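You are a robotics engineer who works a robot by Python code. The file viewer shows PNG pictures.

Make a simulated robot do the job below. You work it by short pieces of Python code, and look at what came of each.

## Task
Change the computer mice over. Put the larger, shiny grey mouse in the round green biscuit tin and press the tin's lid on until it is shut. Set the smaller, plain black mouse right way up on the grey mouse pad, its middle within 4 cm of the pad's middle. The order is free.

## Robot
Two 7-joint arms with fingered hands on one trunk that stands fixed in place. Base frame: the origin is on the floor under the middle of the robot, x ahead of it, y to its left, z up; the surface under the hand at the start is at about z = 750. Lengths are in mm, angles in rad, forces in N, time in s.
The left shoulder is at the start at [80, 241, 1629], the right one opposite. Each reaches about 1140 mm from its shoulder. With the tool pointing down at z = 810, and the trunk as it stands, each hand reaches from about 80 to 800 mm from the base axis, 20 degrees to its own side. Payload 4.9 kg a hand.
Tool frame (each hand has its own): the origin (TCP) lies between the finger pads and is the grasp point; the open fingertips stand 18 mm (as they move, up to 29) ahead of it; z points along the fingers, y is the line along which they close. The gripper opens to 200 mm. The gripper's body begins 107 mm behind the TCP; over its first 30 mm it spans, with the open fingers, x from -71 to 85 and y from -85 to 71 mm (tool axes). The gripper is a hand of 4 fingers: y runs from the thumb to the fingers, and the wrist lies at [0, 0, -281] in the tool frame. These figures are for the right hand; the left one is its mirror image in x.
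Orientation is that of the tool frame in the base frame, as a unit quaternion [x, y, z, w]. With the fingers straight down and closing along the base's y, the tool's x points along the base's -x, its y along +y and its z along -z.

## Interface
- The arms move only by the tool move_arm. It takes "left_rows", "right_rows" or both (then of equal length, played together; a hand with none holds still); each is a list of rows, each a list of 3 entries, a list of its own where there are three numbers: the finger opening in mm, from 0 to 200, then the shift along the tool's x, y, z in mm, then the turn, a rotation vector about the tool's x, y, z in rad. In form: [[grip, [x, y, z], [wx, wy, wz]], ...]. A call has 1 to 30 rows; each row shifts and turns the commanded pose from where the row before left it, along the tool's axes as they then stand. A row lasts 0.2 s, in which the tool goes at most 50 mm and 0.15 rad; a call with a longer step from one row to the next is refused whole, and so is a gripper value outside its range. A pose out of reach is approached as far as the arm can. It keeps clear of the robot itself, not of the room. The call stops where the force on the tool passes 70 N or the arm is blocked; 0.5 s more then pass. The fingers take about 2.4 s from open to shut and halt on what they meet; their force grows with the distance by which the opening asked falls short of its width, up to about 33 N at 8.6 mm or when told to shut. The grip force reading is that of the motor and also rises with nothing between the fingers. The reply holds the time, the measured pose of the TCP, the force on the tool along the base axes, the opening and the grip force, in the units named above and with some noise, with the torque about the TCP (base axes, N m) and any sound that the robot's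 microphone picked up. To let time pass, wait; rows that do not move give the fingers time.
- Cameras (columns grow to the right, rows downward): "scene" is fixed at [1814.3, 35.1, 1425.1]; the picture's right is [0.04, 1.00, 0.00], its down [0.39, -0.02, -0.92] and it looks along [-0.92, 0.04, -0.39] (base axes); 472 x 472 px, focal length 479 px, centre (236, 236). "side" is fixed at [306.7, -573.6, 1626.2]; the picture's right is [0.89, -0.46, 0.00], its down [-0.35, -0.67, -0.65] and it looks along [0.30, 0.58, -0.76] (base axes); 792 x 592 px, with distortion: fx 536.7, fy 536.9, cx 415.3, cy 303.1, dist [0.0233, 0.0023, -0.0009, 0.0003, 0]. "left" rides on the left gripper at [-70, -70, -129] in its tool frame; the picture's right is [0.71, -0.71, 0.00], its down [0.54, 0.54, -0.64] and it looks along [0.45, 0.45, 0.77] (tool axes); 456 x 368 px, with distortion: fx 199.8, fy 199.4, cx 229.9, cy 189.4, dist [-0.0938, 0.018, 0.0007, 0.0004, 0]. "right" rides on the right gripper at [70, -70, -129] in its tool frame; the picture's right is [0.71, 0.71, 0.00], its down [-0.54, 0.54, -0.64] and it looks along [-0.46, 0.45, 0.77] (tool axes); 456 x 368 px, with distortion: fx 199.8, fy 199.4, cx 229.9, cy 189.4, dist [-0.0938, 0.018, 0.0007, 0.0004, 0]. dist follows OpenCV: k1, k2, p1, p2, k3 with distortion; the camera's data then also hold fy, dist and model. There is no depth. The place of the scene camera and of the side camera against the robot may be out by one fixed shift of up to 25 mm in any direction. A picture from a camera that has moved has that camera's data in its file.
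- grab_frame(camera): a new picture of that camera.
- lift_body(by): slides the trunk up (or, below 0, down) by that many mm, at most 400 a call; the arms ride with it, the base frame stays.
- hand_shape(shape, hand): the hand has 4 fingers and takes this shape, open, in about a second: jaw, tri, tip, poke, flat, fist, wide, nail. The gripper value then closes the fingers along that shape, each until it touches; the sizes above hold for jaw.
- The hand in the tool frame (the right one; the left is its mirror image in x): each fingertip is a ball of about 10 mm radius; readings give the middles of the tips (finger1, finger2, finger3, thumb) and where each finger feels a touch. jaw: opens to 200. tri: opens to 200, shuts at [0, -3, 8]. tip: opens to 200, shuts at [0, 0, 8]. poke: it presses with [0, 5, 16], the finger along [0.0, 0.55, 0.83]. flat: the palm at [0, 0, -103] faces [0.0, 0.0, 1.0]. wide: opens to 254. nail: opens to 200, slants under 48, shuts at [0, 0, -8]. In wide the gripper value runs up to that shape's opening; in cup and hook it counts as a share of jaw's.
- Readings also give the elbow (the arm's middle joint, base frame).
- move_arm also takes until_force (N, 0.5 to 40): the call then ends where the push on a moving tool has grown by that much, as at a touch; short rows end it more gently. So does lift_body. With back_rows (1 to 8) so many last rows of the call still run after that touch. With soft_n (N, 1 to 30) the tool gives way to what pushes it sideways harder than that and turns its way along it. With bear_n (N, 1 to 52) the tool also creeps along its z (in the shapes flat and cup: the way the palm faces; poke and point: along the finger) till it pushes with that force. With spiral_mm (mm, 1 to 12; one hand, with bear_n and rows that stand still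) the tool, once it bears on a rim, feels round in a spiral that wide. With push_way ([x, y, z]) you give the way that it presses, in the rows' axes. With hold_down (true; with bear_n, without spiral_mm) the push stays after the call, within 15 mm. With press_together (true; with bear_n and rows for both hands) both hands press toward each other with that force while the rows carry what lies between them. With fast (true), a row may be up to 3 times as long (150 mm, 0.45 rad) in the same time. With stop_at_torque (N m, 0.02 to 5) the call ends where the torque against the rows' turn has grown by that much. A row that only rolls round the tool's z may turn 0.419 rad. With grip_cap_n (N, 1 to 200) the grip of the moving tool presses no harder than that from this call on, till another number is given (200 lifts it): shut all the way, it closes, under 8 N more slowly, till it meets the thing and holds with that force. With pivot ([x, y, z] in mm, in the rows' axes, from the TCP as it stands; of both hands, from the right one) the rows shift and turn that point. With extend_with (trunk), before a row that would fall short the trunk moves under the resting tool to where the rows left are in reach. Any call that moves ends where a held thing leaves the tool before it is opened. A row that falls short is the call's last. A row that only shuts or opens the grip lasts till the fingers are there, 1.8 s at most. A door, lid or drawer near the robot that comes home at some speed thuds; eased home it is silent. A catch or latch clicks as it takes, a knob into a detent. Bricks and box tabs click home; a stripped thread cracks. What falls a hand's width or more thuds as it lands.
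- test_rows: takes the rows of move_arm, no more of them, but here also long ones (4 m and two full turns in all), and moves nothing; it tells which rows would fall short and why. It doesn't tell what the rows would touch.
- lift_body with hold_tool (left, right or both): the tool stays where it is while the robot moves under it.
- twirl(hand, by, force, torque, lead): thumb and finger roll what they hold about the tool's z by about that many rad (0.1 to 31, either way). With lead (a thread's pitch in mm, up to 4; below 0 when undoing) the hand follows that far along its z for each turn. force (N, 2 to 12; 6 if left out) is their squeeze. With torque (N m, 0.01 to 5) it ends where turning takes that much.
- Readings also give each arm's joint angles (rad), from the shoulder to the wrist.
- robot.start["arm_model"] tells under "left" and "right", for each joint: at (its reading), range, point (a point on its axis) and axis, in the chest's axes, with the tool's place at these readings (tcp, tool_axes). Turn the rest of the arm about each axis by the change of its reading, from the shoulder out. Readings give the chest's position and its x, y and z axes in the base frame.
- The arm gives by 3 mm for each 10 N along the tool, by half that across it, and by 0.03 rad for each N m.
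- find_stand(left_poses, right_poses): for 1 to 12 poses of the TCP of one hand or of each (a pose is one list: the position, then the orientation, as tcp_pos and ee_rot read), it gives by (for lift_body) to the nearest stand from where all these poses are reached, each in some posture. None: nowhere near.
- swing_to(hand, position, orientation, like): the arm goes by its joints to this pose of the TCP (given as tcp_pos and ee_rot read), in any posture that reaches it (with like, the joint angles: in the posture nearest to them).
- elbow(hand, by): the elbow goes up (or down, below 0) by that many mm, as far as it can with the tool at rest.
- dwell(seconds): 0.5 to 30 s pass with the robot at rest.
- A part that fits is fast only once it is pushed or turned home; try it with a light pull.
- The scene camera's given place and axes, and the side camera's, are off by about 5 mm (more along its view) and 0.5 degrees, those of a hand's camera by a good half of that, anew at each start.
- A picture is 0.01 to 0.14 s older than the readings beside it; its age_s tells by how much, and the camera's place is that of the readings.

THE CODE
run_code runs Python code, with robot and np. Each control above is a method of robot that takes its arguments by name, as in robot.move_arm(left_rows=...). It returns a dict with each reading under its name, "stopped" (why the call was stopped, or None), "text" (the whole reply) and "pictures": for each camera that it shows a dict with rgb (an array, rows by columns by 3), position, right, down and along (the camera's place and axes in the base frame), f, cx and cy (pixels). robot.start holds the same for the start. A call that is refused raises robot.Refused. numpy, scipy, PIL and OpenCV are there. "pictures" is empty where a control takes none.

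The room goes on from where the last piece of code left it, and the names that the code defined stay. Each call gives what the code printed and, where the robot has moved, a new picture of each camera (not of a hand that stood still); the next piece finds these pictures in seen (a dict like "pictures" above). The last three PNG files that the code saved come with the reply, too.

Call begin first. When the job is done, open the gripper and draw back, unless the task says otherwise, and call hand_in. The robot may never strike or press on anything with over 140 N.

Request:
begin()

```text
The code runs in /workdir/runs/start0.
t: 0.0
left_tcp_pos: [635.7, 588.3, 1057.2]
left_ee_rot: [0.0, 1.0, 0.001, -0.001]
left_contact_force: [-0.6, 0.6, 0.3]
left_torque: [-0.01, 0.02, 0.04]
left_opening: 199.8
left_finger_force: 0.1
left_shape: jaw
left_fingertips: [[-110.0, -0.4, 8.5], [0.4, 110.2, 8.2], [110.6, -0.7, 8.6], [0.1, -109.9, 7.9]]
left_joint angles: [-0.162, 0.876, 1.363, 1.401, -0.848, -1.616, 0.424]
left_elbow: [433.8, 223.0, 1347.5]
right_tcp_pos: [626.2, -376.2, 1042.4]
right_ee_rot: [0.0, 1.0, 0.0, -0.001]
right_contact_force: [0.2, -0.3, -0.5]
right_torque: [0.01, 0.03, 0.0]
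right_opening: 199.7
right_finger_force: 0.1
right_shape: jaw
right_fingertips: [[109.2, -0.3, 8.3], [-0.3, 109.2, 8.2], [-108.8, -0.3, 8.5], [0.3, -110.2, 8.4]]
right_joint angles: [0.052, 0.278, 0.237, 1.684, -0.068, -1.951, -1.878]
right_elbow: [244.4, -257.5, 1209.8]
trunk travel left (down, up): [-647.0, 193.0]
chest position: [7.6, 0.3, 1628.3]
chest axes: [[1.0, -0.0002, -0.0045], [0.0002, 1.0, -0.0003], [0.0045, 0.0003, 1.0]]
at 0 s; pictures: scene, right, left, side
```

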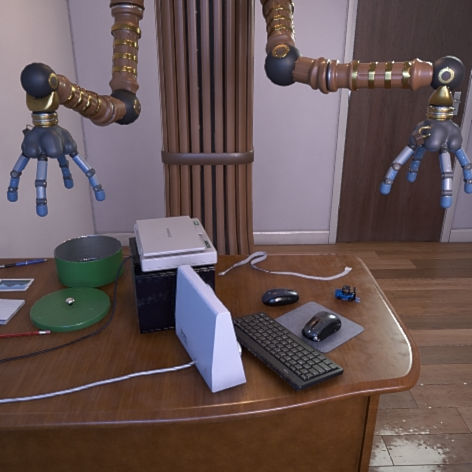

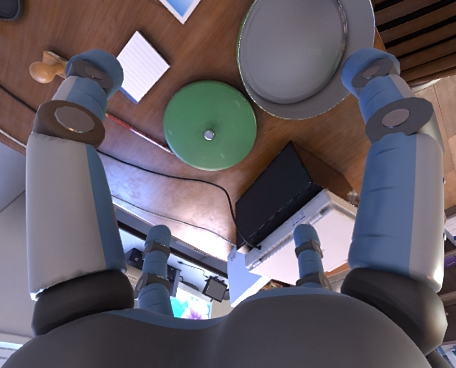

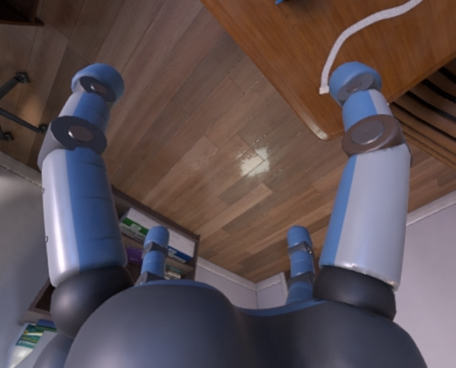

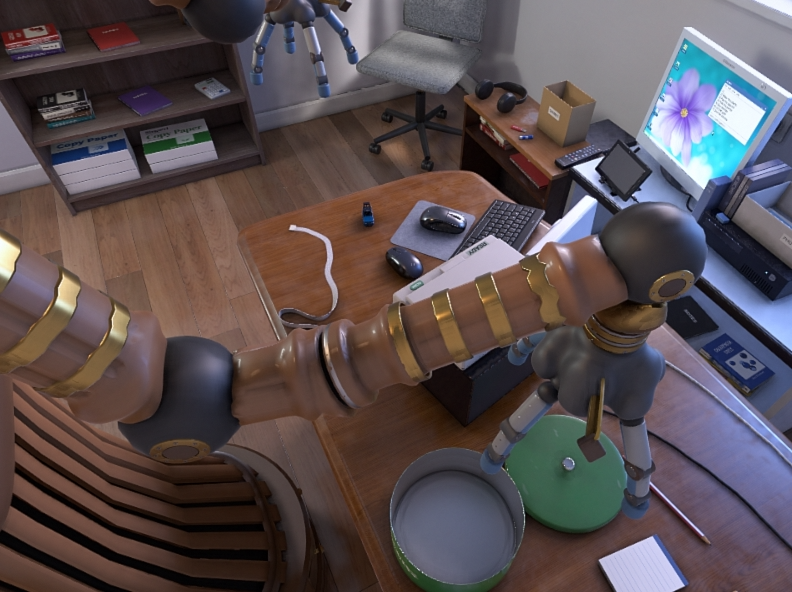

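```python
from PIL import Image
import cv2
S=robot.start
print(S.keys())
for k,p in S['pictures'].items():
    print(k,{a:(b if a!='rgb' else b.shape) for a,b in p.items()})
def crop(p,box,sc,name):
    im=Image.fromarray(p['rgb']).crop(box)
    im=im.resize((int(im.width*sc),int(im.height*sc)),Image.LANCZOS); im.save(name)
crop(S['pictures']['scene'],(220,240,400,400),6,'a.png')
crop(S['pictures']['side'],(330,170,560,320),5,'b.png')
crop(S['pictures']['scene'],(0,200,240,400),4,'c.png')
print(S['arm_model'])
```

```text
dict_keys(['stopped', 'text', 't', 'left_tcp_pos', 'left_ee_rot', 'left_contact_force', 'left_torque', 'left_opening', 'left_finger_force', 'left_shape', 'left_fingertips', 'left_joint angles', 'left_elbow', 'right_tcp_pos', 'right_ee_rot', 'right_contact_force', 'right_torque', 'right_opening', 'right_finger_force', 'right_shape', 'right_fingertips', 'right_joint angles', 'right_elbow', 'trunk travel left (down, up)', 'chest position', 'chest axes', 'pictures', 'arm_model'])
scene {'position': array([1814.3,   35.1, 1425.1]), 'right': array([0.0434, 0.9991, 0.    ]), 'down': array([ 0.3879, -0.0168, -0.9216]), 'along': array([-0.9207,  0.04  , -0.3882]), 'f': 478.9, 'cx': 236.0, 'cy': 236.0, 'age_s': 0.036, 'rgb': (472, 472, 3)}
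right {'position': array([ 557.4, -445.2, 1171.9]), 'right': array([-7.059e-01,  7.083e-01, -2.000e-04]), 'down': array([0.543 , 0.5415, 0.6418]), 'along': array([ 0.4547,  0.4529, -0.7668]), 'f': 199.8, 'cx': 229.9, 'cy': 189.4, 'fy': 199.4, 'dist': array([-0.0938,  0.018 ,  0.0007,  0.0004,  0.    ]), 'model': 'radial', 'age_s': 0.025, 'rgb': (368, 456, 3)}
left {'position': array([ 706.1,  519.4, 1185.9]), 'right': array([-0.7072, -0.707 ,  0.0024]), 'down': array([-0.5408,  0.543 ,  0.6424]), 'along': array([-0.4555,  0.4529, -0.7665]), 'f': 199.8, 'cx': 229.9, 'cy': 189.4, 'fy': 199.4, 'dist': array([-0.0938,  0.018 ,  0.0007,  0.0004,  0.    ]), 'model': 'radial', 'age_s': 0.018, 'rgb': (368, 456, 3)}
side {'position': array([ 306.7, -573.6, 1626.2]), 'right': array([ 0.8891, -0.4578,  0.    ]), 'down': array([-0.3472, -0.6742, -0.6519]), 'along': array([ 0.2984,  0.5795, -0.7583]), 'f': 536.7, 'cx': 415.3, 'cy': 303.1, 'fy': 536.9, 'dist': array([ 0.0233,  0.0023, -0.0009,  0.0003,  0.    ]), 'model': 'radial', 'age_s': 0.028, 'rgb': (592, 792, 3)}
{'left': {'at': [-0.16232, 0.87528, 1.3638, 1.40098, -0.8484, -1.61687, 0.42464], 'range': [[-1.8675, 1.8675], [-1.15192, 2.16421], [-2.56563, 2.56563], [0.03491, 2.56563], [-2.86234, 2.86234], [-2.00713, 2.00713], [-3.00197, 3.00197]], 'point': [[72.2, 240.4, 110.9], [72.7, 240.4, 0.6], [174.8, 223.8, -85.0], [424.7, 224.1, -277.9], [508.2, 332.7, -298.5], [623.8, 588.1, -284.7], [624.3, 588.1, -354.7]], 'axis': [[-0.0045, -0.0003, 1.0], [-0.1616, -0.9869, -0.001], [-0.7605, 0.1238, 0.6374], [0.5823, -0.3044, 0.7538], [-0.4119, -0.9099, -0.0493], [0.9109, -0.4127, 0.0069], [-0.0076, -0.0001, 1.0]], 'slides': [False, False, False, False, False, False, False], 'tcp': [625.9, 588.1, -565.4], 'tool_axes': [[-1.0, 0.0007, -0.0076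], [0.0007, 1.0, 0.0001], [0.0076, 0.0001, -1.0]]}, 'right': {'at': [0.05271, 0.27768, 0.23719, 1.68459, -0.06842, -1.95075, -1.87728], 'range': [[-1.8675, 1.8675], [-1.15192, 2.16421], [-2.56563, 2.56563], [0.03491, 2.56563], [-2.86234, 2.86234], [-2.00713, 2.00713], [-3.00197, 3.00197]], 'point': [[72.2, -241.5, 110.7], [72.7, -241.5, 0.4], [110.0, -243.4, -128.5], [235.1, -259.5, -417.9], [367.4, -298.5, -406.3], [615.1, -377.2, -300.3], [615.7, -377.2, -370.3]], 'axis': [[0.0045, 0.0003, -1.0], [-0.0526, -0.9986, -0.0006], [0.278, -0.0141, -0.9605], [-0.2765, -0.9587, -0.0659], [0.8824, -0.2805, 0.3777], [-0.3019, -0.9533, -0.0027], [0.0079, 0.0003, -1.0]], 'slides': [False, False, False, False, False, False, False], 'tcp': [617.4, -377.1, -581.0], 'tool_axes': [[-1.0, 0.0002, -0.0079], [0.0002, 1.0, 0.0003], [0.0079, 0.0003, -1.0]]}}
at 0 s; pictures: a.png, b.png, c.png
```

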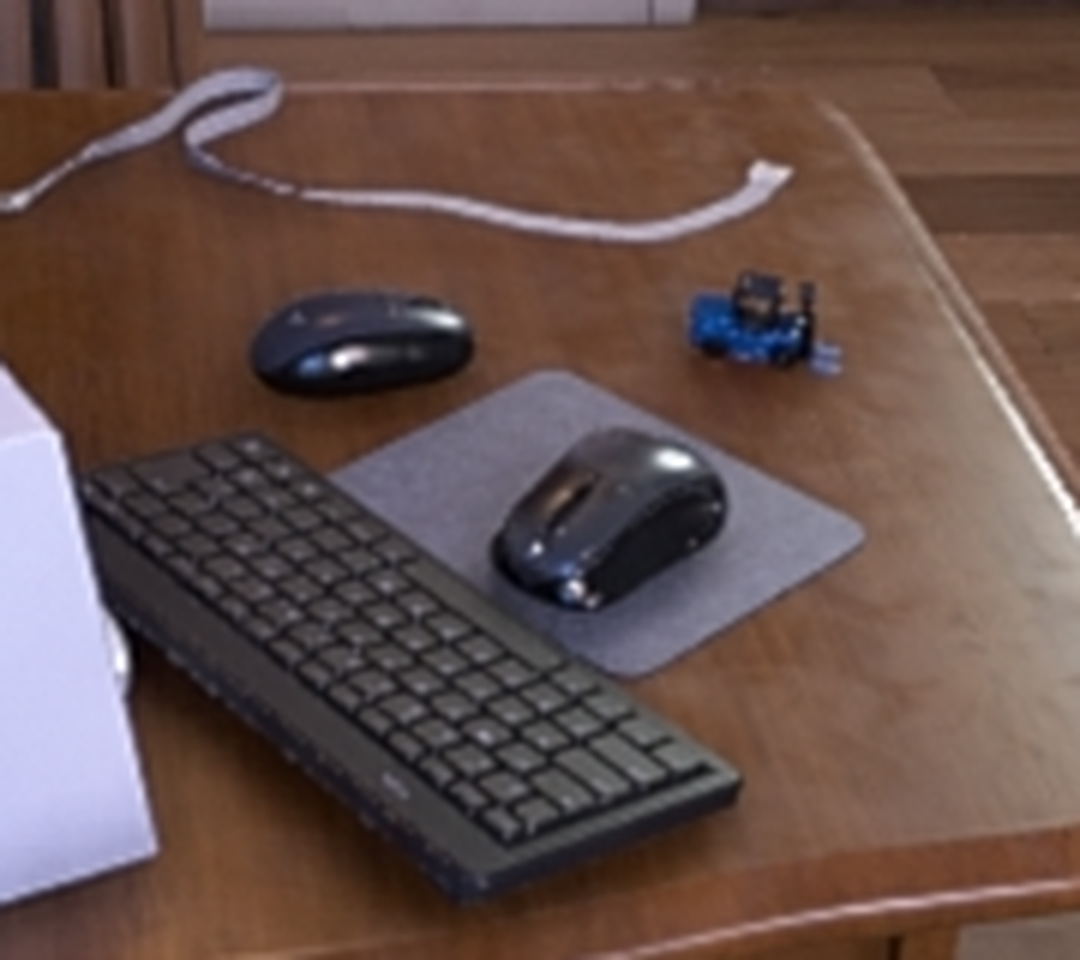

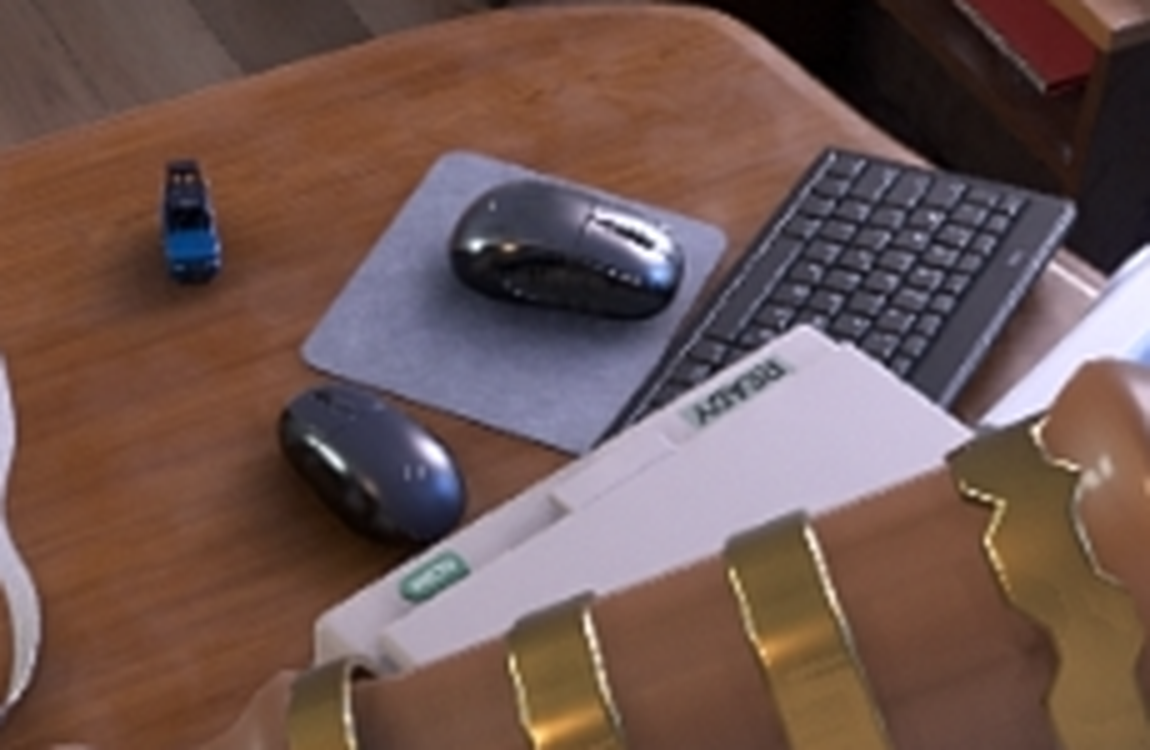

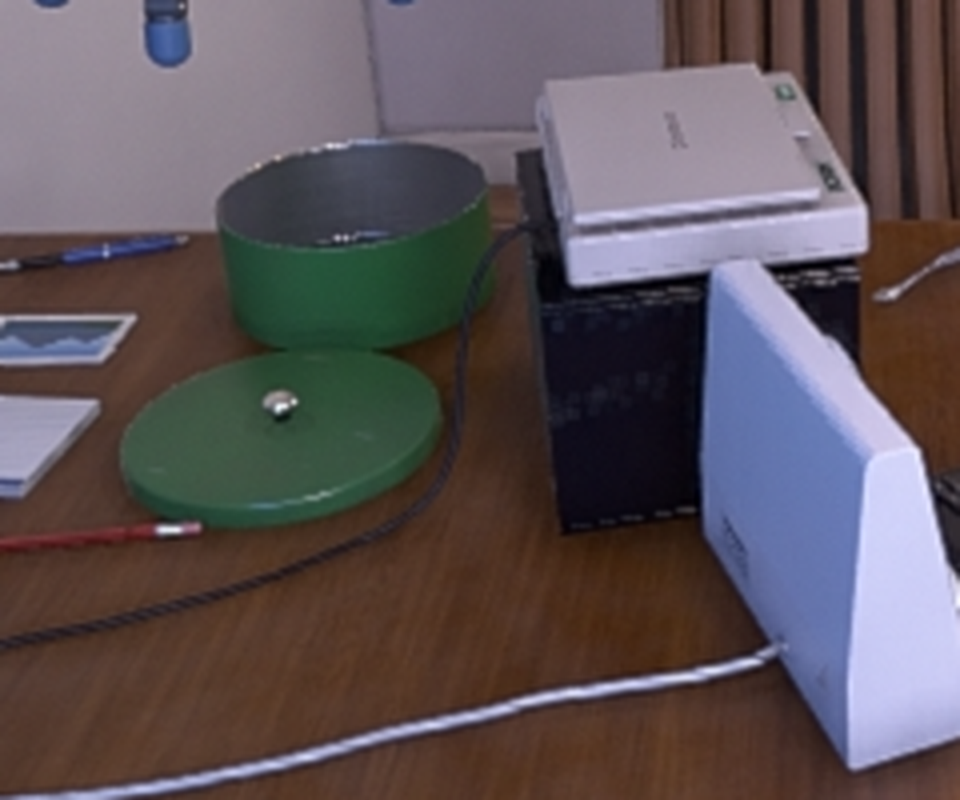

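```python
from scipy.spatial.transform import Rotation as R
def Kd(p):
    K=np.array([[p['f'],0,p['cx']],[0,p.get('fy',p['f']),p['cy']],[0,0,1.]])
    d=np.array(p.get('dist',np.zeros(5)),float)
    return K,d
def Rc(p): return np.array([p['right'],p['down'],p['along']],float)
def ray(p,u,v):
    K,d=Kd(p)
    x=cv2.undistortPointsIter(np.array([[[u,v]]],float),K,d,None,None,(cv2.TERM_CRITERIA_COUNT|cv2.TERM_CRITERIA_EPS,100,1e-9))[0,0]
    r=Rc(p).T@np.array([x[0],x[1],1.]); return np.array(p['position'],float),r/np.linalg.norm(r)
def onz(p,u,v,z):
    o,r=ray(p,u,v); return o+r*(z-o[2])/r[2]
def proj(p,X):
    X=np.atleast_2d(np.array(X,float)); K,d=Kd(p)
    Y=(X-p['position'])@Rc(p).T
    return cv2.projectPoints(Y,np.zeros(3),np.zeros(3),K,d)[0][:,0]
def tri(*obs):
    A=np.zeros((3,3));b=np.zeros(3);rs=[]
    for p,u,v in obs:
        o,r=ray(p,u,v);M=np.eye(3)-np.outer(r,r);A+=M;b+=M@o;rs.append((o,M))
    X=np.linalg.solve(A,b); return X,[float(np.linalg.norm(M@(X-o))) for o,M in rs]
np.set_printoptions(precision=1,suppress=True)
P=S['pictures'];sc=P['scene'];sd=P['side'];rr=P['right']
A=lambda x,y:(220+x/6-.5,240+y/6-.5)
B=lambda x,y:(330+x/5-.5,170+y/5-.5)
C=lambda x,y:(0+x/4-.5,200+y/4-.5)
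print('pad corners')
for a,b in [((555,365),(297,358)),((872,535),(450,145)),((630,682),(730,232))]:
    print(tri((sc,*A(*a)),(sd,*B(*b))), onz(sc,*A(*a),752), onz(sd,*B(*b),752))
print(onz(sd,*B(585,455),752))
print('grey',tri((sc,*A(610,510)),(sd,*B(565,250))))
print('black',tri((sc,*A(362,340)),(sd,*B(372,465))))
print('knob',tri((sc,*C(280,403)),(sd,568.5,464),(rr,209,134)))
print('knob',tri((sc,*C(280,403)),(sd,568.5,464)))
print('knob',tri((sd,568.5,464),(rr,209,134)))
print('tin',tri((sc,*C(353,195)),(sd,457,516)))
crop(rr,(140,0,400,200),4,'a.png')
crop(sd,(370,390,670,592),4,'b.png')
```

```text
pad corners
(array([683.1, 293.4, 753.7]), [0.9429563982404446, 0.9429563982406115]) [681.5 293.2 752. ] [683.9 296.4 752. ]
(array([821.8, 400.4, 753. ]), [2.599736807041792, 2.5997368070417757]) [823.5 398.1 752. ] [822.9 405.3 752. ]
(array([915.2, 278.7, 751.7]), [1.5931333796020737, 1.5931333796018246]) [917.3 277.  752. ] [915.3 280.5 752. ]
[773.9 176.6 752. ]
grey (array([825.1, 288. , 769.1]), [0.8389601349216702, 0.8389601349217827])
black (array([678. , 204.2, 765.1]), [0.27047049155755487, 0.2704704915576868])
knob (array([ 707.2, -353.2,  783.5]), [0.48606363911956885, 4.435433421739893, 4.521786821481222])
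knob (array([ 703.3, -354. ,  781.7]), [0.10909171524824504, 0.10909171524823383])
knob (array([ 765. , -320.1,  650.3]), [0.38738361762385437, 0.3873836176238999])
tin (array([ 485.7, -354.8,  832.4]), [2.1112281445248433, 2.1112281445247874])
at 0 s; pictures: a.png, b.png
```

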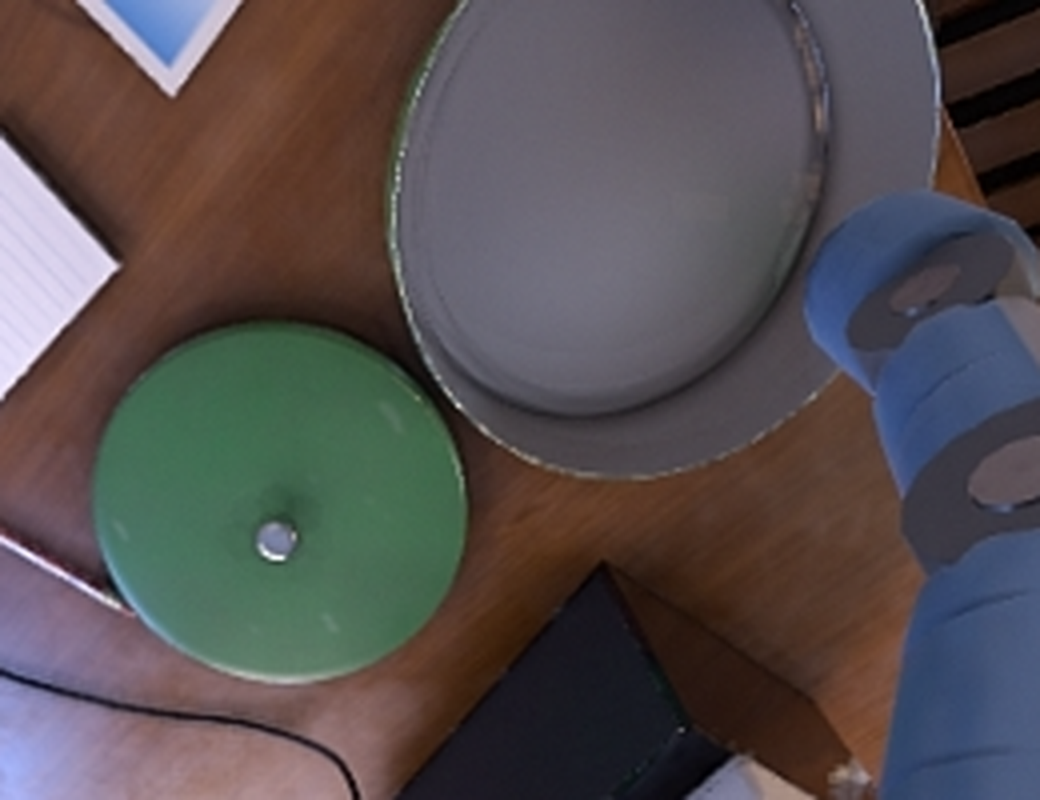

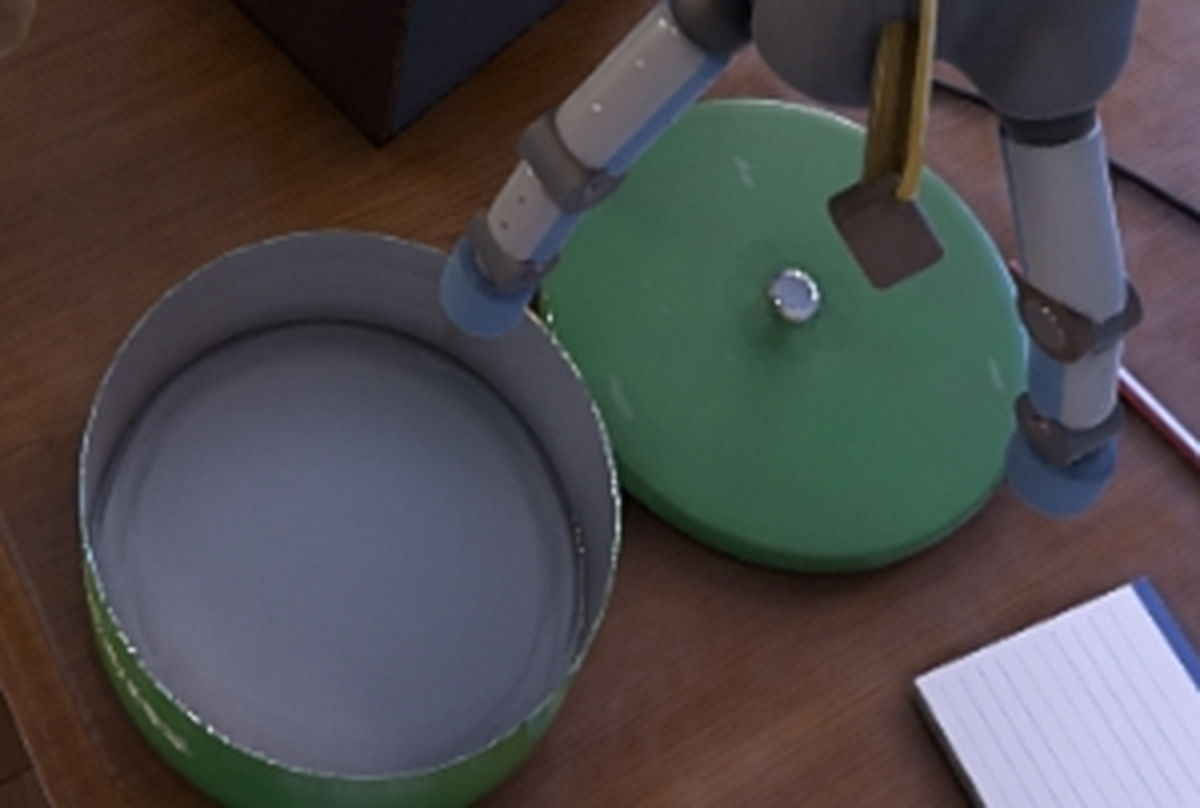

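```python
last=S
def upd(r):
    global last
    last=r; return r
def pose(h):
    return np.array(last[h+'_tcp_pos'],float),R.from_quat(last[h+'_ee_rot'])
DOWN=R.from_quat([0,1,0,0])
def yaw(deg): return R.from_euler('z',deg,degrees=True)*DOWN
def mkrows(p0,r0,p1,r1,grip,step=40,astep=0.12):
    p1=np.array(p1,float)
    rv=(r0.inv()*r1).as_rotvec()
    n=max(1,int(np.ceil(np.linalg.norm(p1-p0)/step)),int(np.ceil(np.linalg.norm(rv)/astep)))
    rows=[]
    for i in range(n):
        ri=r0*R.from_rotvec(rv*i/n)
        rows.append([float(grip),[float(x) for x in ri.inv().apply((p1-p0)/n)],[float(x) for x in rv/n]])
    return rows
def show(r,h):
    p=np.array(r[h+'_tcp_pos']);q=R.from_quat(r[h+'_ee_rot'])
    e=(q*DOWN.inv()).as_euler('zyx',degrees=True)
    print(h,'t',r['t'],'pos',p,'yaw,pitch,roll',e,'F',r[h+'_contact_force'],'T',r[h+'_torque'],'open',r[h+'_opening'],'ff',r[h+'_finger_force'],'stop',r['stopped'])
    known=set(S.keys())
    ex={k:v for k,v in r.items() if k not in known}
    if ex: print('   extra',ex)
G={'left':200,'right':200}
def goto(h,p1,r1=None,grip=None,step=40,astep=0.12,test=False,**kw):
    p0,r0=pose(h)
    if r1 is None: r1=r0
    if grip is None: grip=G[h]
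    rows=mkrows(p0,r0,p1,r1,grip,step,astep)
    if test:
        t=robot.test_rows(**{h+'_rows':rows[:30]}); print(t['text']); return t
    G[h]=grip
    for i in range(0,len(rows),30):
        r=upd(robot.move_arm(**{h+'_rows':rows[i:i+30]},**kw))
        if r['stopped']: break
    show(r,h); return r
def grab(c):
    r=robot.grab_frame(camera=c); return r['pictures'][c]
def save(p,name,sc=2.5): crop(p,(0,0,p['rgb'].shape[1],p['rgb'].shape[0]),sc,name)
print('scanner corner',tri((sc,*C(790,75)),(sd,*B(318,622))), tri((sc,*C(866,203)),(sd,*B(808,324))))
print('monitor top', tri((sc,*C(915,445)),(sd,588,197)))
goto('left',(760,330,1057),DOWN,test=True)
r=goto('left',(760,330,1057),DOWN)
print(r['text'])
L1=grab('left');save(L1,'a.png')
```

```text
scanner corner (array([549.6, -19.8, 948. ]), [0.05312435575480867, 0.05312435575482832]) (array([776. ,  31.1, 950.1]), [1.880239260258884, 1.8802392602587374])
monitor top (array([1023.3,   51.8,  934.1]), [3.374112138210004, 3.374112138209987])
every row is in reach
left fingertips at the last pose, as now bent (base frame): [[868.0, 330.0, 1051.0], [758.0, 440.0, 1051.0], [648.0, 330.0, 1051.0], [758.0, 220.0, 1051.0]]
left t 2.9 pos [ 757.9  331.6 1059.5] yaw,pitch,roll [-0.   0.1  0.1] F [0.5, 0.4, 0.0] T [0.01, 0.0, -0.01] open 199.9 ff 0.1 stop None
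   extra {"left joints allow a turn about the tool's z of": [4.363, -2.269]}
t: 2.9
left_tcp_pos: [757.9, 331.6, 1059.5]
left_ee_rot: [0.0, 1.0, 0.001, -0.001]
left_contact_force: [0.5, 0.4, 0.0]
left_torque: [0.01, 0.0, -0.01]
left_opening: 199.9
left_finger_force: 0.1
left_shape: jaw
left_fingertips: [[-110.0, -0.4, 8.5], [0.4, 110.2, 8.2], [110.6, -0.7, 8.6], [0.1, -109.9, 7.9]]
left_joint angles: [-0.527, 0.934, 1.361, 1.292, -0.902, -1.566, 0.873]
left_elbow: [414.3, 93.0, 1369.9]
right_tcp_pos: [626.3, -377.3, 1041.8]
right_ee_rot: [0.0, 1.0, 0.0, -0.001]
right_contact_force: [0.2, -0.3, 0.2]
right_torque: [-0.03, 0.01, 0.01]
right_opening: 199.7
right_finger_force: 0.1
right_shape: jaw
right_fingertips: [[109.2, -0.3, 8.3], [-0.3, 109.2, 8.2], [-108.8, -0.3, 8.5], [0.3, -110.2, 8.4]]
right_joint angles: [0.052, 0.278, 0.237, 1.684, -0.068, -1.951, -1.876]
right_elbow: [242.1, -258.4, 1209.8]
left joints allow a turn about the tool's z of: [4.363, -2.269]
trunk travel left (down, up): [-647.0, 193.0]
chest position: [7.8, -1.1, 1627.8]
chest axes: [[1.0, -0.0001, -0.0047], [0.0001, 1.0, 0.0006], [0.0047, -0.0006, 1.0]]
at 3 s; pictures: scene, left, side, a.png
```

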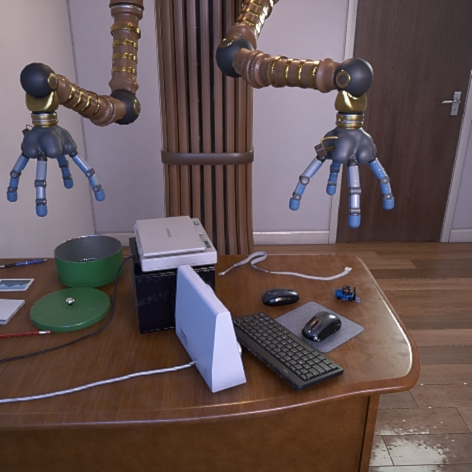

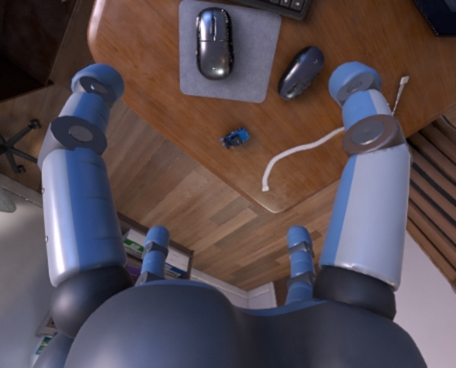

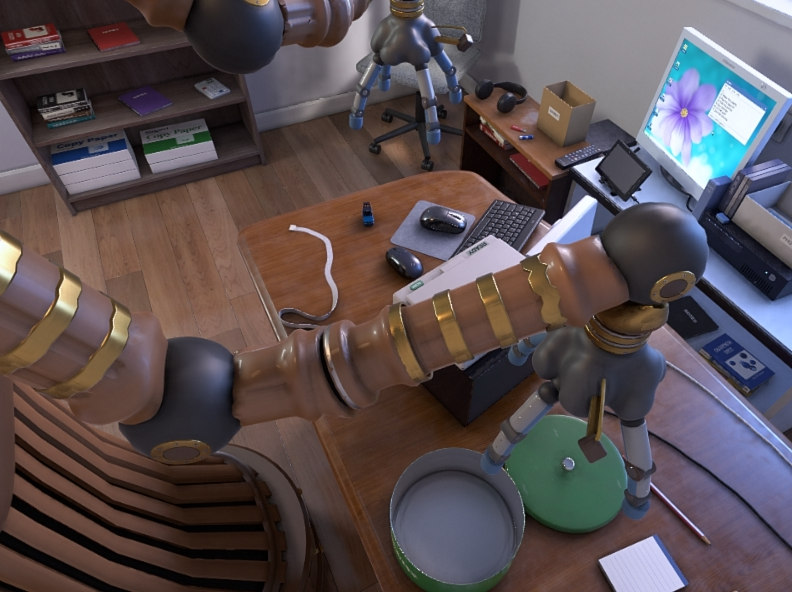

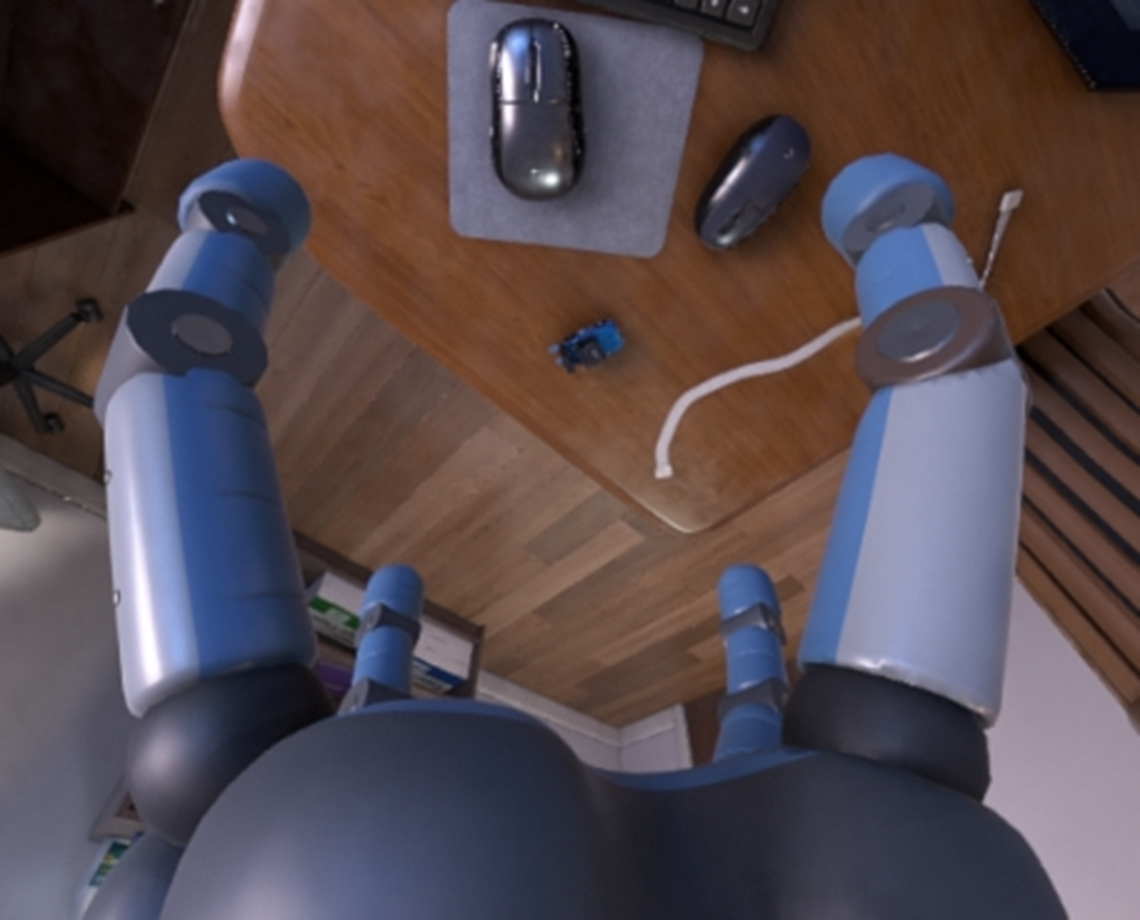

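```python
def ortho(p,x0,x1,y0,y1,z,name=None,s=3,grid=20):
    # picture: up=+x, left=+y
    xs=np.arange(x1,x0,-1/s);ys=np.arange(y1,y0,-1/s)
    X,Y=np.meshgrid(xs,ys,indexing='ij')
    W=np.stack([X,Y,np.full_like(X,z)],-1).reshape(-1,3)
    Yc=(W-p['position'])@Rc(p).T
    K,d=Kd(p);a=Yc[:,0]/Yc[:,2];b=Yc[:,1]/Yc[:,2];r2=a*a+b*b
    rad=1+d[0]*r2+d[1]*r2**2+d[4]*r2**3
    u=K[0,0]*(a*rad+2*d[2]*a*b+d[3]*(r2+2*a*a))+K[0,2]
    v=K[1,1]*(b*rad+d[2]*(r2+2*b*b)+2*d[3]*a*b)+K[1,2]
    u[Yc[:,2]<=0]=-10
    im=cv2.remap(p['rgb'],u.reshape(X.shape).astype('f4'),v.reshape(X.shape).astype('f4'),cv2.INTER_CUBIC)
    im=np.ascontiguousarray(im)
    if grid:
        ov=im.copy()
        for x in range(int(np.ceil(x0/grid)*grid),int(x1),grid):
            rw=int(round((x1-x)*s));cv2.line(ov,(0,rw),(im.shape[1],rw),(255,255,0),1)
        for y in range(int(np.ceil(y0/grid)*grid),int(y1),grid):
            c=int(round((y1-y)*s));cv2.line(ov,(c,0),(c,im.shape[0]),(255,255,0),1)
        im=cv2.addWeighted(ov,.3,im,.7,0)
        for x in range(int(np.ceil(x0/grid)*grid),int(x1),grid):
            cv2.putText(im,str(x),(0,int((x1-x)*s)-2),0,.4,(255,255,0),1)
        for y in range(int(np.ceil(y0/grid)*grid),int(y1),grid):
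            cv2.putText(im,str(y),(int((y1-y)*s)+1,12),0,.4,(255,255,0),1)
    if name: Image.fromarray(im).save(name)
    return im
r=goto('left',(800,255,980),DOWN)
L2=grab('left')
ortho(L1,600,940,120,440,753,'a.png')
ortho(L2,600,940,120,440,753,'b.png')
save(L2,'c.png')
```

```text
left t 3.9 pos [802.3 252.1 980.9] yaw,pitch,roll [ 0.1  0.1 -0.2] F [0.2, 0.6, -0.1] T [0.01, 0.0, -0.01] open 199.9 ff 0.0 stop None
   extra {"left joints allow a turn about the tool's z of": [4.363, -1.92]}
at 4 s; pictures: scene, left, side, a.png, b.png, c.png
```

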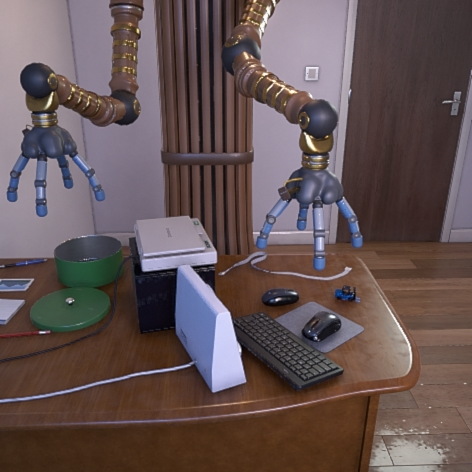

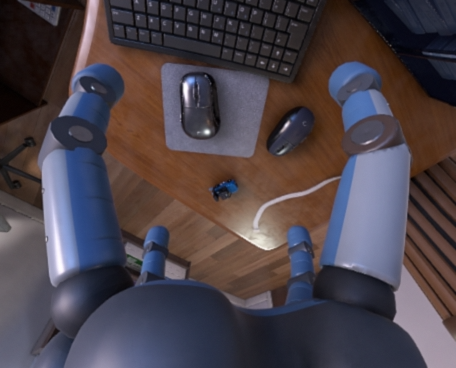

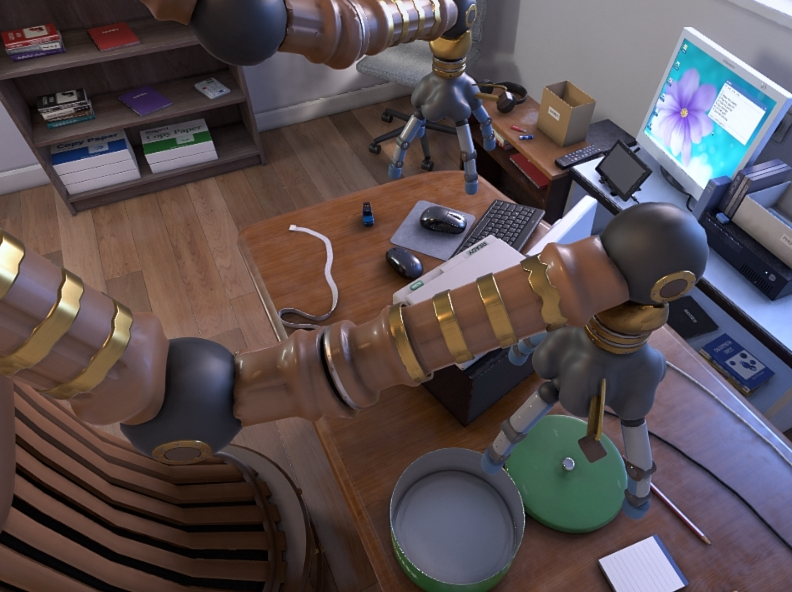

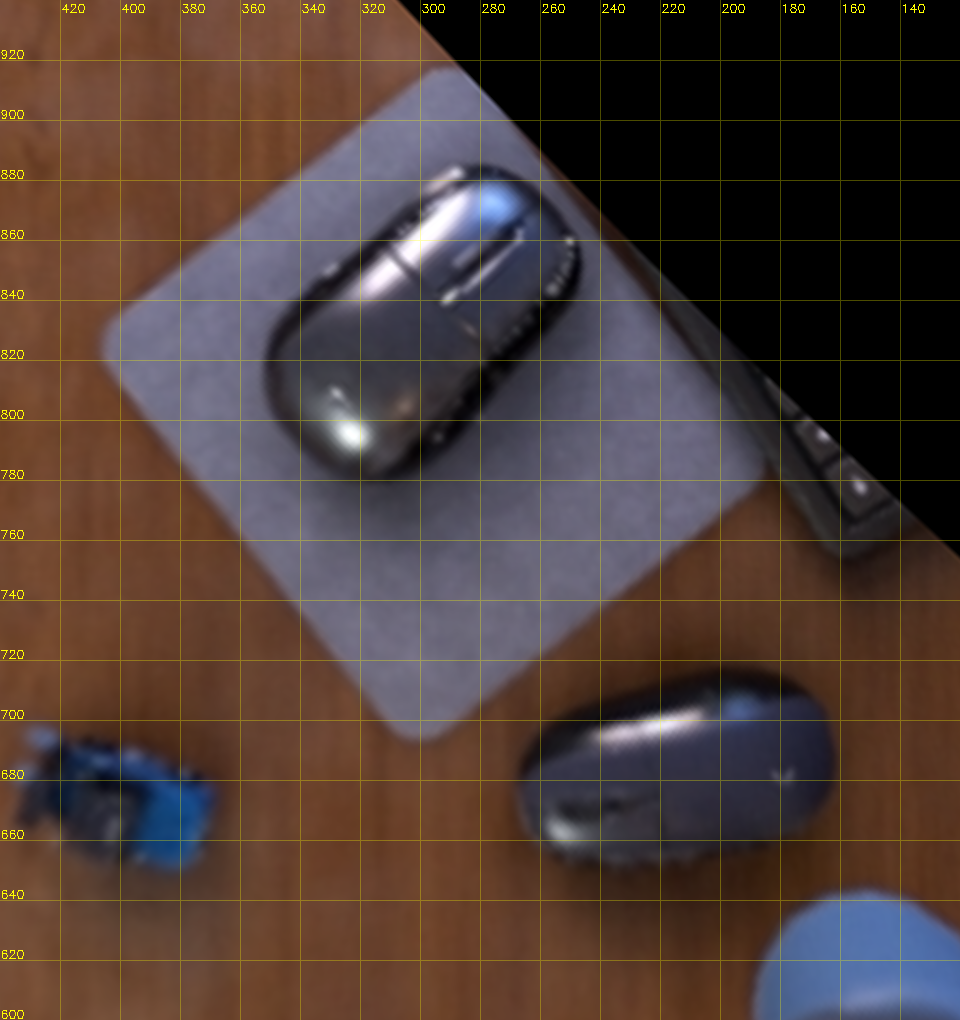

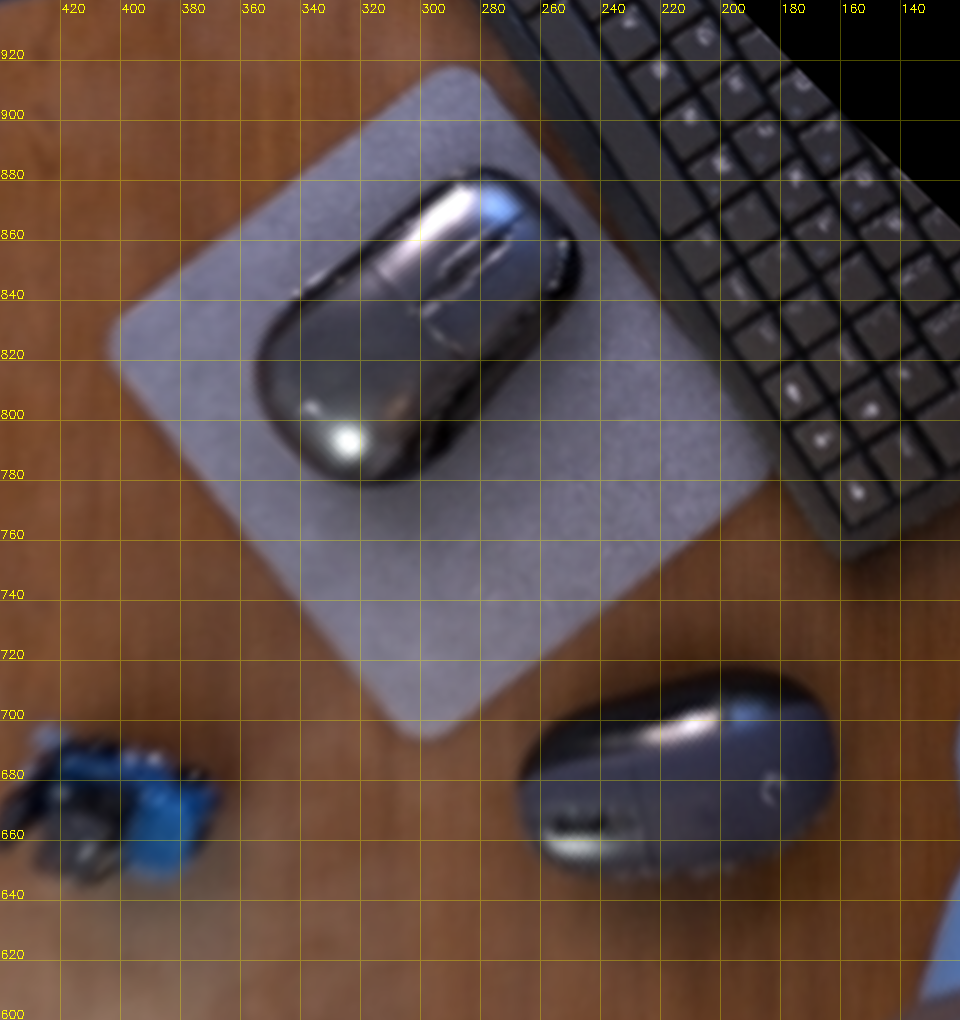

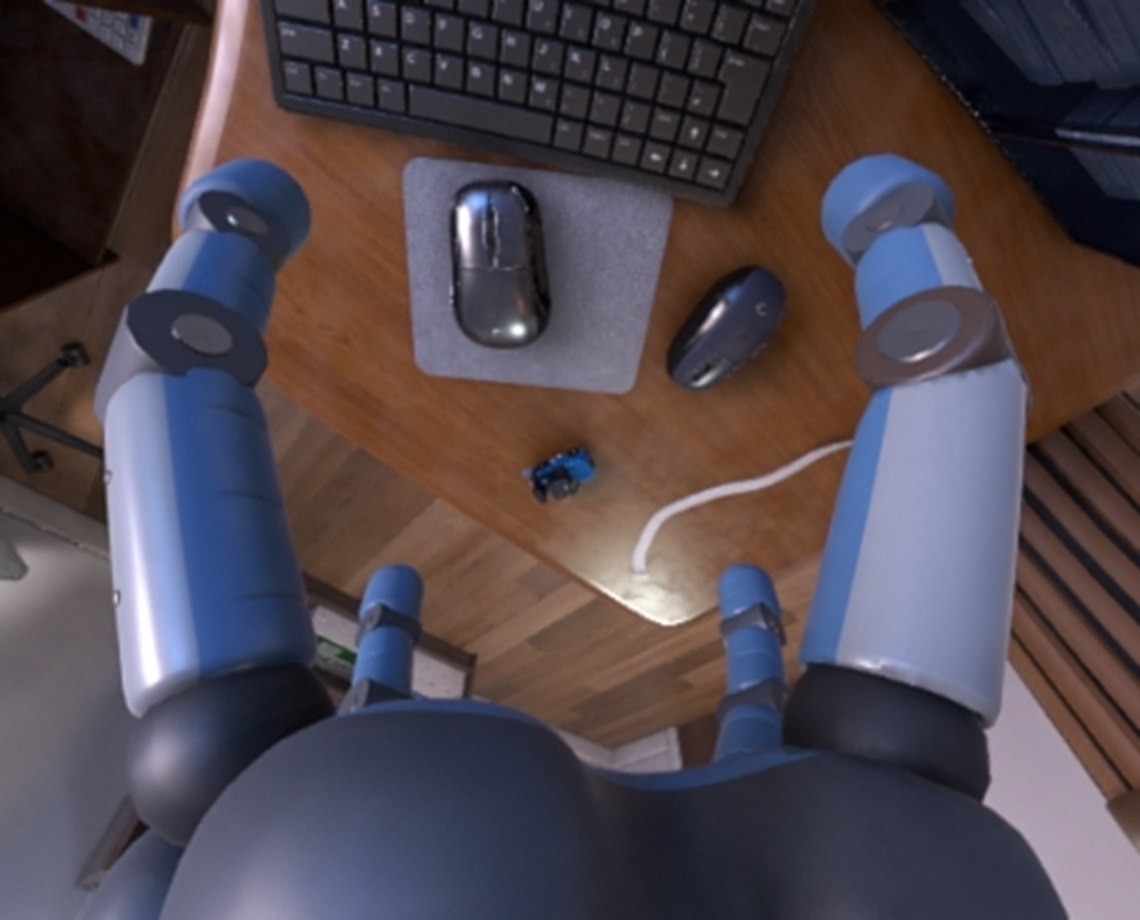

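```python
def setgrip(h,g,**kw):
    G[h]=g
    r=upd(robot.move_arm(**{h+'_rows':[[g,[0,0,0],[0,0,0]]]},**kw)); return r
ims=[]
for shp in ['tri','tip','jaw']:
    r=upd(robot.hand_shape(shape=shp,hand='left')); print(shp,r['left_opening'],r['left_fingertips'])
    for g in [100,60]:
        r=setgrip('left',g); print('  ',g,r['left_opening'],r['left_fingertips'])
    p=grab('scene'); q=grab('side')
    a=Image.fromarray(p['rgb']).crop((240,140,390,290)).resize((450,450),Image.LANCZOS)
    b=Image.fromarray(q['rgb']).crop((360,50,530,220)).resize((450,450),Image.LANCZOS)
    ims.append(np.vstack([np.array(a),np.array(b)]))
Image.fromarray(np.hstack(ims)).save('a.png')
```

```text
tri 199.9 [[-110.0, -0.4, 8.5], [0.4, 110.2, 8.2], [110.6, -0.7, 8.6], [0.1, -109.9, 7.9]]
   100 100.3 [[-59.0, 0.0, 7.9], [0.7, 59.2, 7.8], [58.9, 0.3, 7.7], [-0.3, -60.4, 8.1]]
   60 58.6 [[-34.9, -0.2, 7.0], [0.3, 34.6, 7.1], [35.0, 0.6, 7.3], [-0.1, -36.5, 7.1]]
tip 190.9 [[-143.3, 0.7, -9.6], [-0.5, 108.7, 9.6], [142.5, -0.3, -10.8], [0.6, -109.4, 8.1]]
   100 98.4 [[-144.2, 0.5, -10.8], [0.2, 58.4, 8.8], [143.9, 0.1, -11.6], [0.6, -59.4, 7.6]]
   60 59.9 [[-143.0, 0.4, -10.6], [-0.5, 35.8, 7.1], [143.6, 0.0, -10.3], [0.2, -38.6, 7.4]]
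jaw 191.1 [[-110.2, 0.0, 7.9], [0.4, 107.4, 8.7], [110.8, -0.1, 8.1], [0.1, -109.0, 7.9]]
   100 99.5 [[-60.7, 0.1, 8.2], [-0.3, 60.8, 8.2], [60.3, 0.3, 8.9], [0.3, -58.6, 8.1]]
   60 60.2 [[-38.8, -0.1, 8.0], [0.3, 39.0, 8.3], [39.2, 0.4, 8.2], [0.5, -40.1, 8.1]]
at 19 s; pictures: scene, left, side, a.png
```

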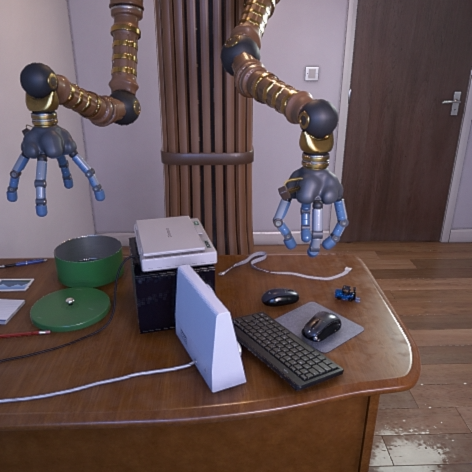

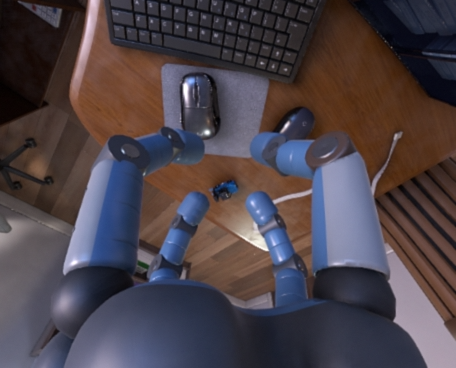

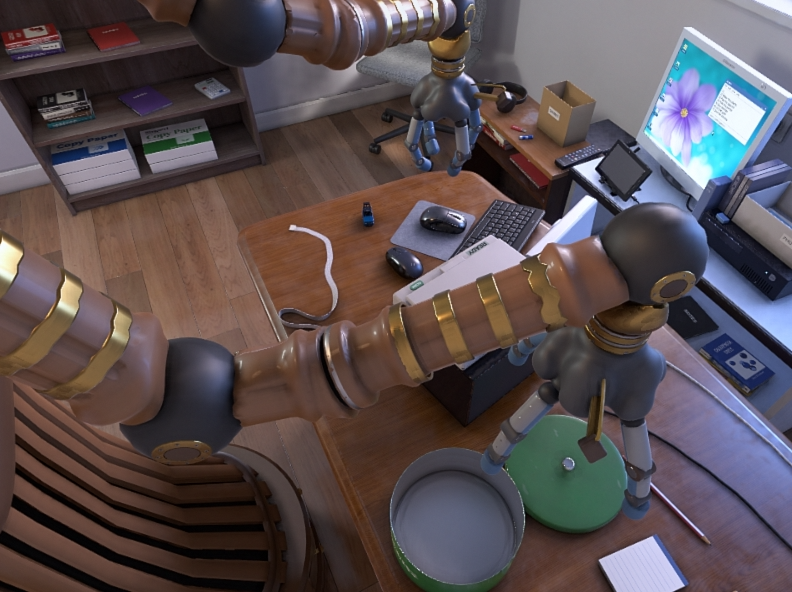

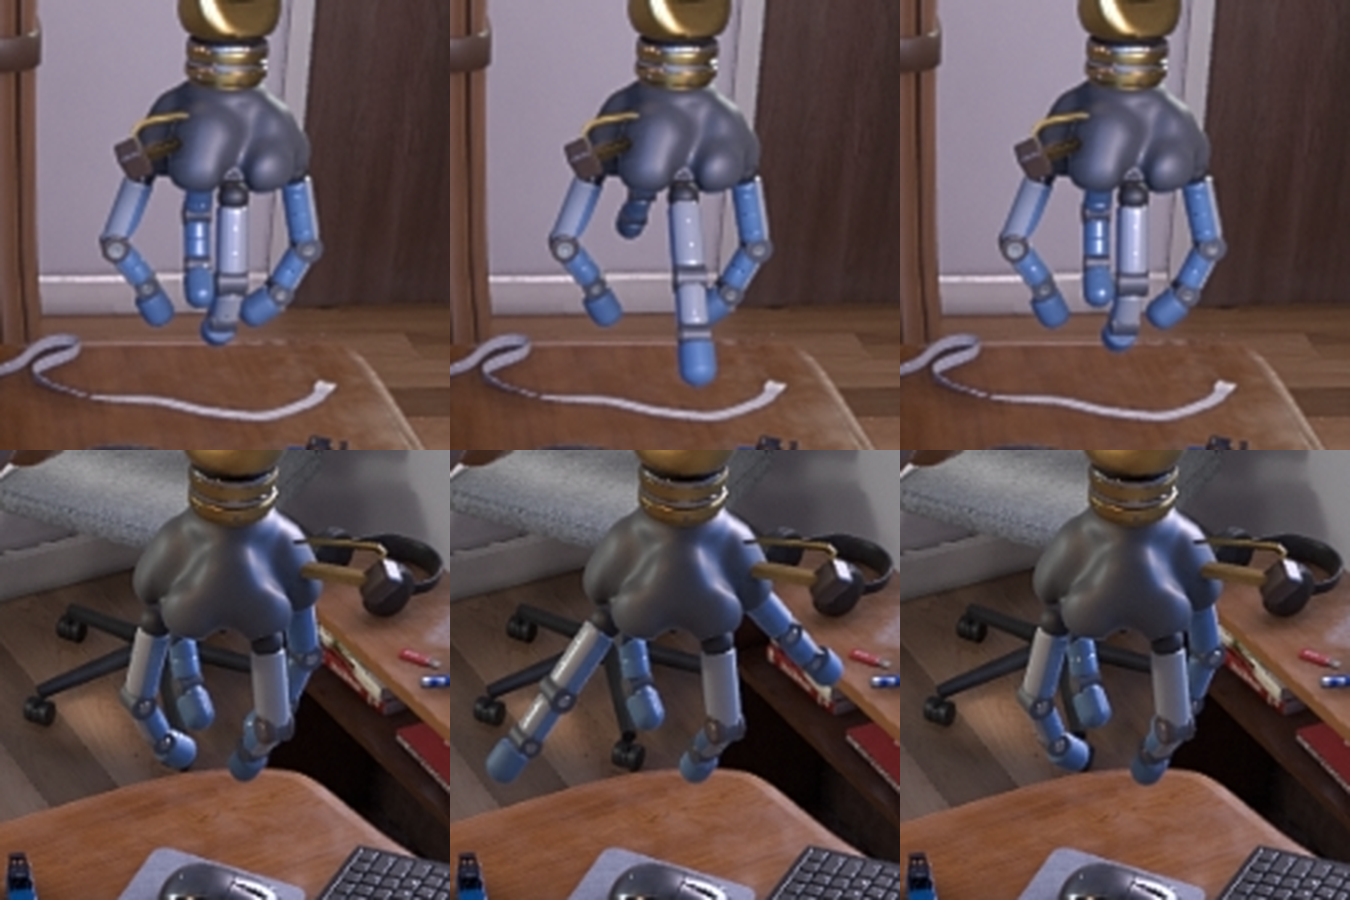

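```python
KN={}
ims=[]
for g in [60,90,100,110]:
    if g!=60: r=setgrip('left',g)
    p=grab('left'); KN[g]=(p,pose('left'),last['left_fingertips']); print(g,last['left_fingertips'])
    ims.append(np.array(Image.fromarray(p['rgb']).crop((240,80,420,260)).resize((540,540),Image.LANCZOS)))
Image.fromarray(np.vstack([np.hstack(ims[:2]),np.hstack(ims[2:])])).save('a.png')
R0=grab('right')
r=goto('right',(480,-380,1000),DOWN)
R1=grab('right'); save(R1,'b.png')
SD1=grab('side');SC1=grab('scene')
```

```text
60 [[-38.8, -0.1, 8.0], [0.3, 39.0, 8.3], [39.2, 0.4, 8.2], [0.5, -40.1, 8.1]]
90 [[-53.6, -0.3, 8.2], [0.3, 53.9, 8.1], [54.0, 0.2, 8.1], [-0.5, -54.7, 8.1]]
100 [[-59.8, 0.5, 8.2], [0.2, 59.1, 8.3], [59.0, 0.3, 8.4], [0.3, -60.4, 7.7]]
110 [[-64.7, 0.0, 8.4], [0.0, 63.4, 7.9], [63.4, 0.1, 8.4], [0.2, -63.8, 8.8]]
right t 22.7 pos [ 478.9 -381.2 1001.4] yaw,pitch,roll [ 0.   0.1 -0. ] F [-0.1, 0.9, 0.8] T [-0.01, -0.03, 0.01] open 199.7 ff 0.1 stop None
   extra {"right joints allow a turn about the tool's z of": [4.887, -1.047]}
at 23 s; pictures: scene, right, left, side, a.png, b.png
```

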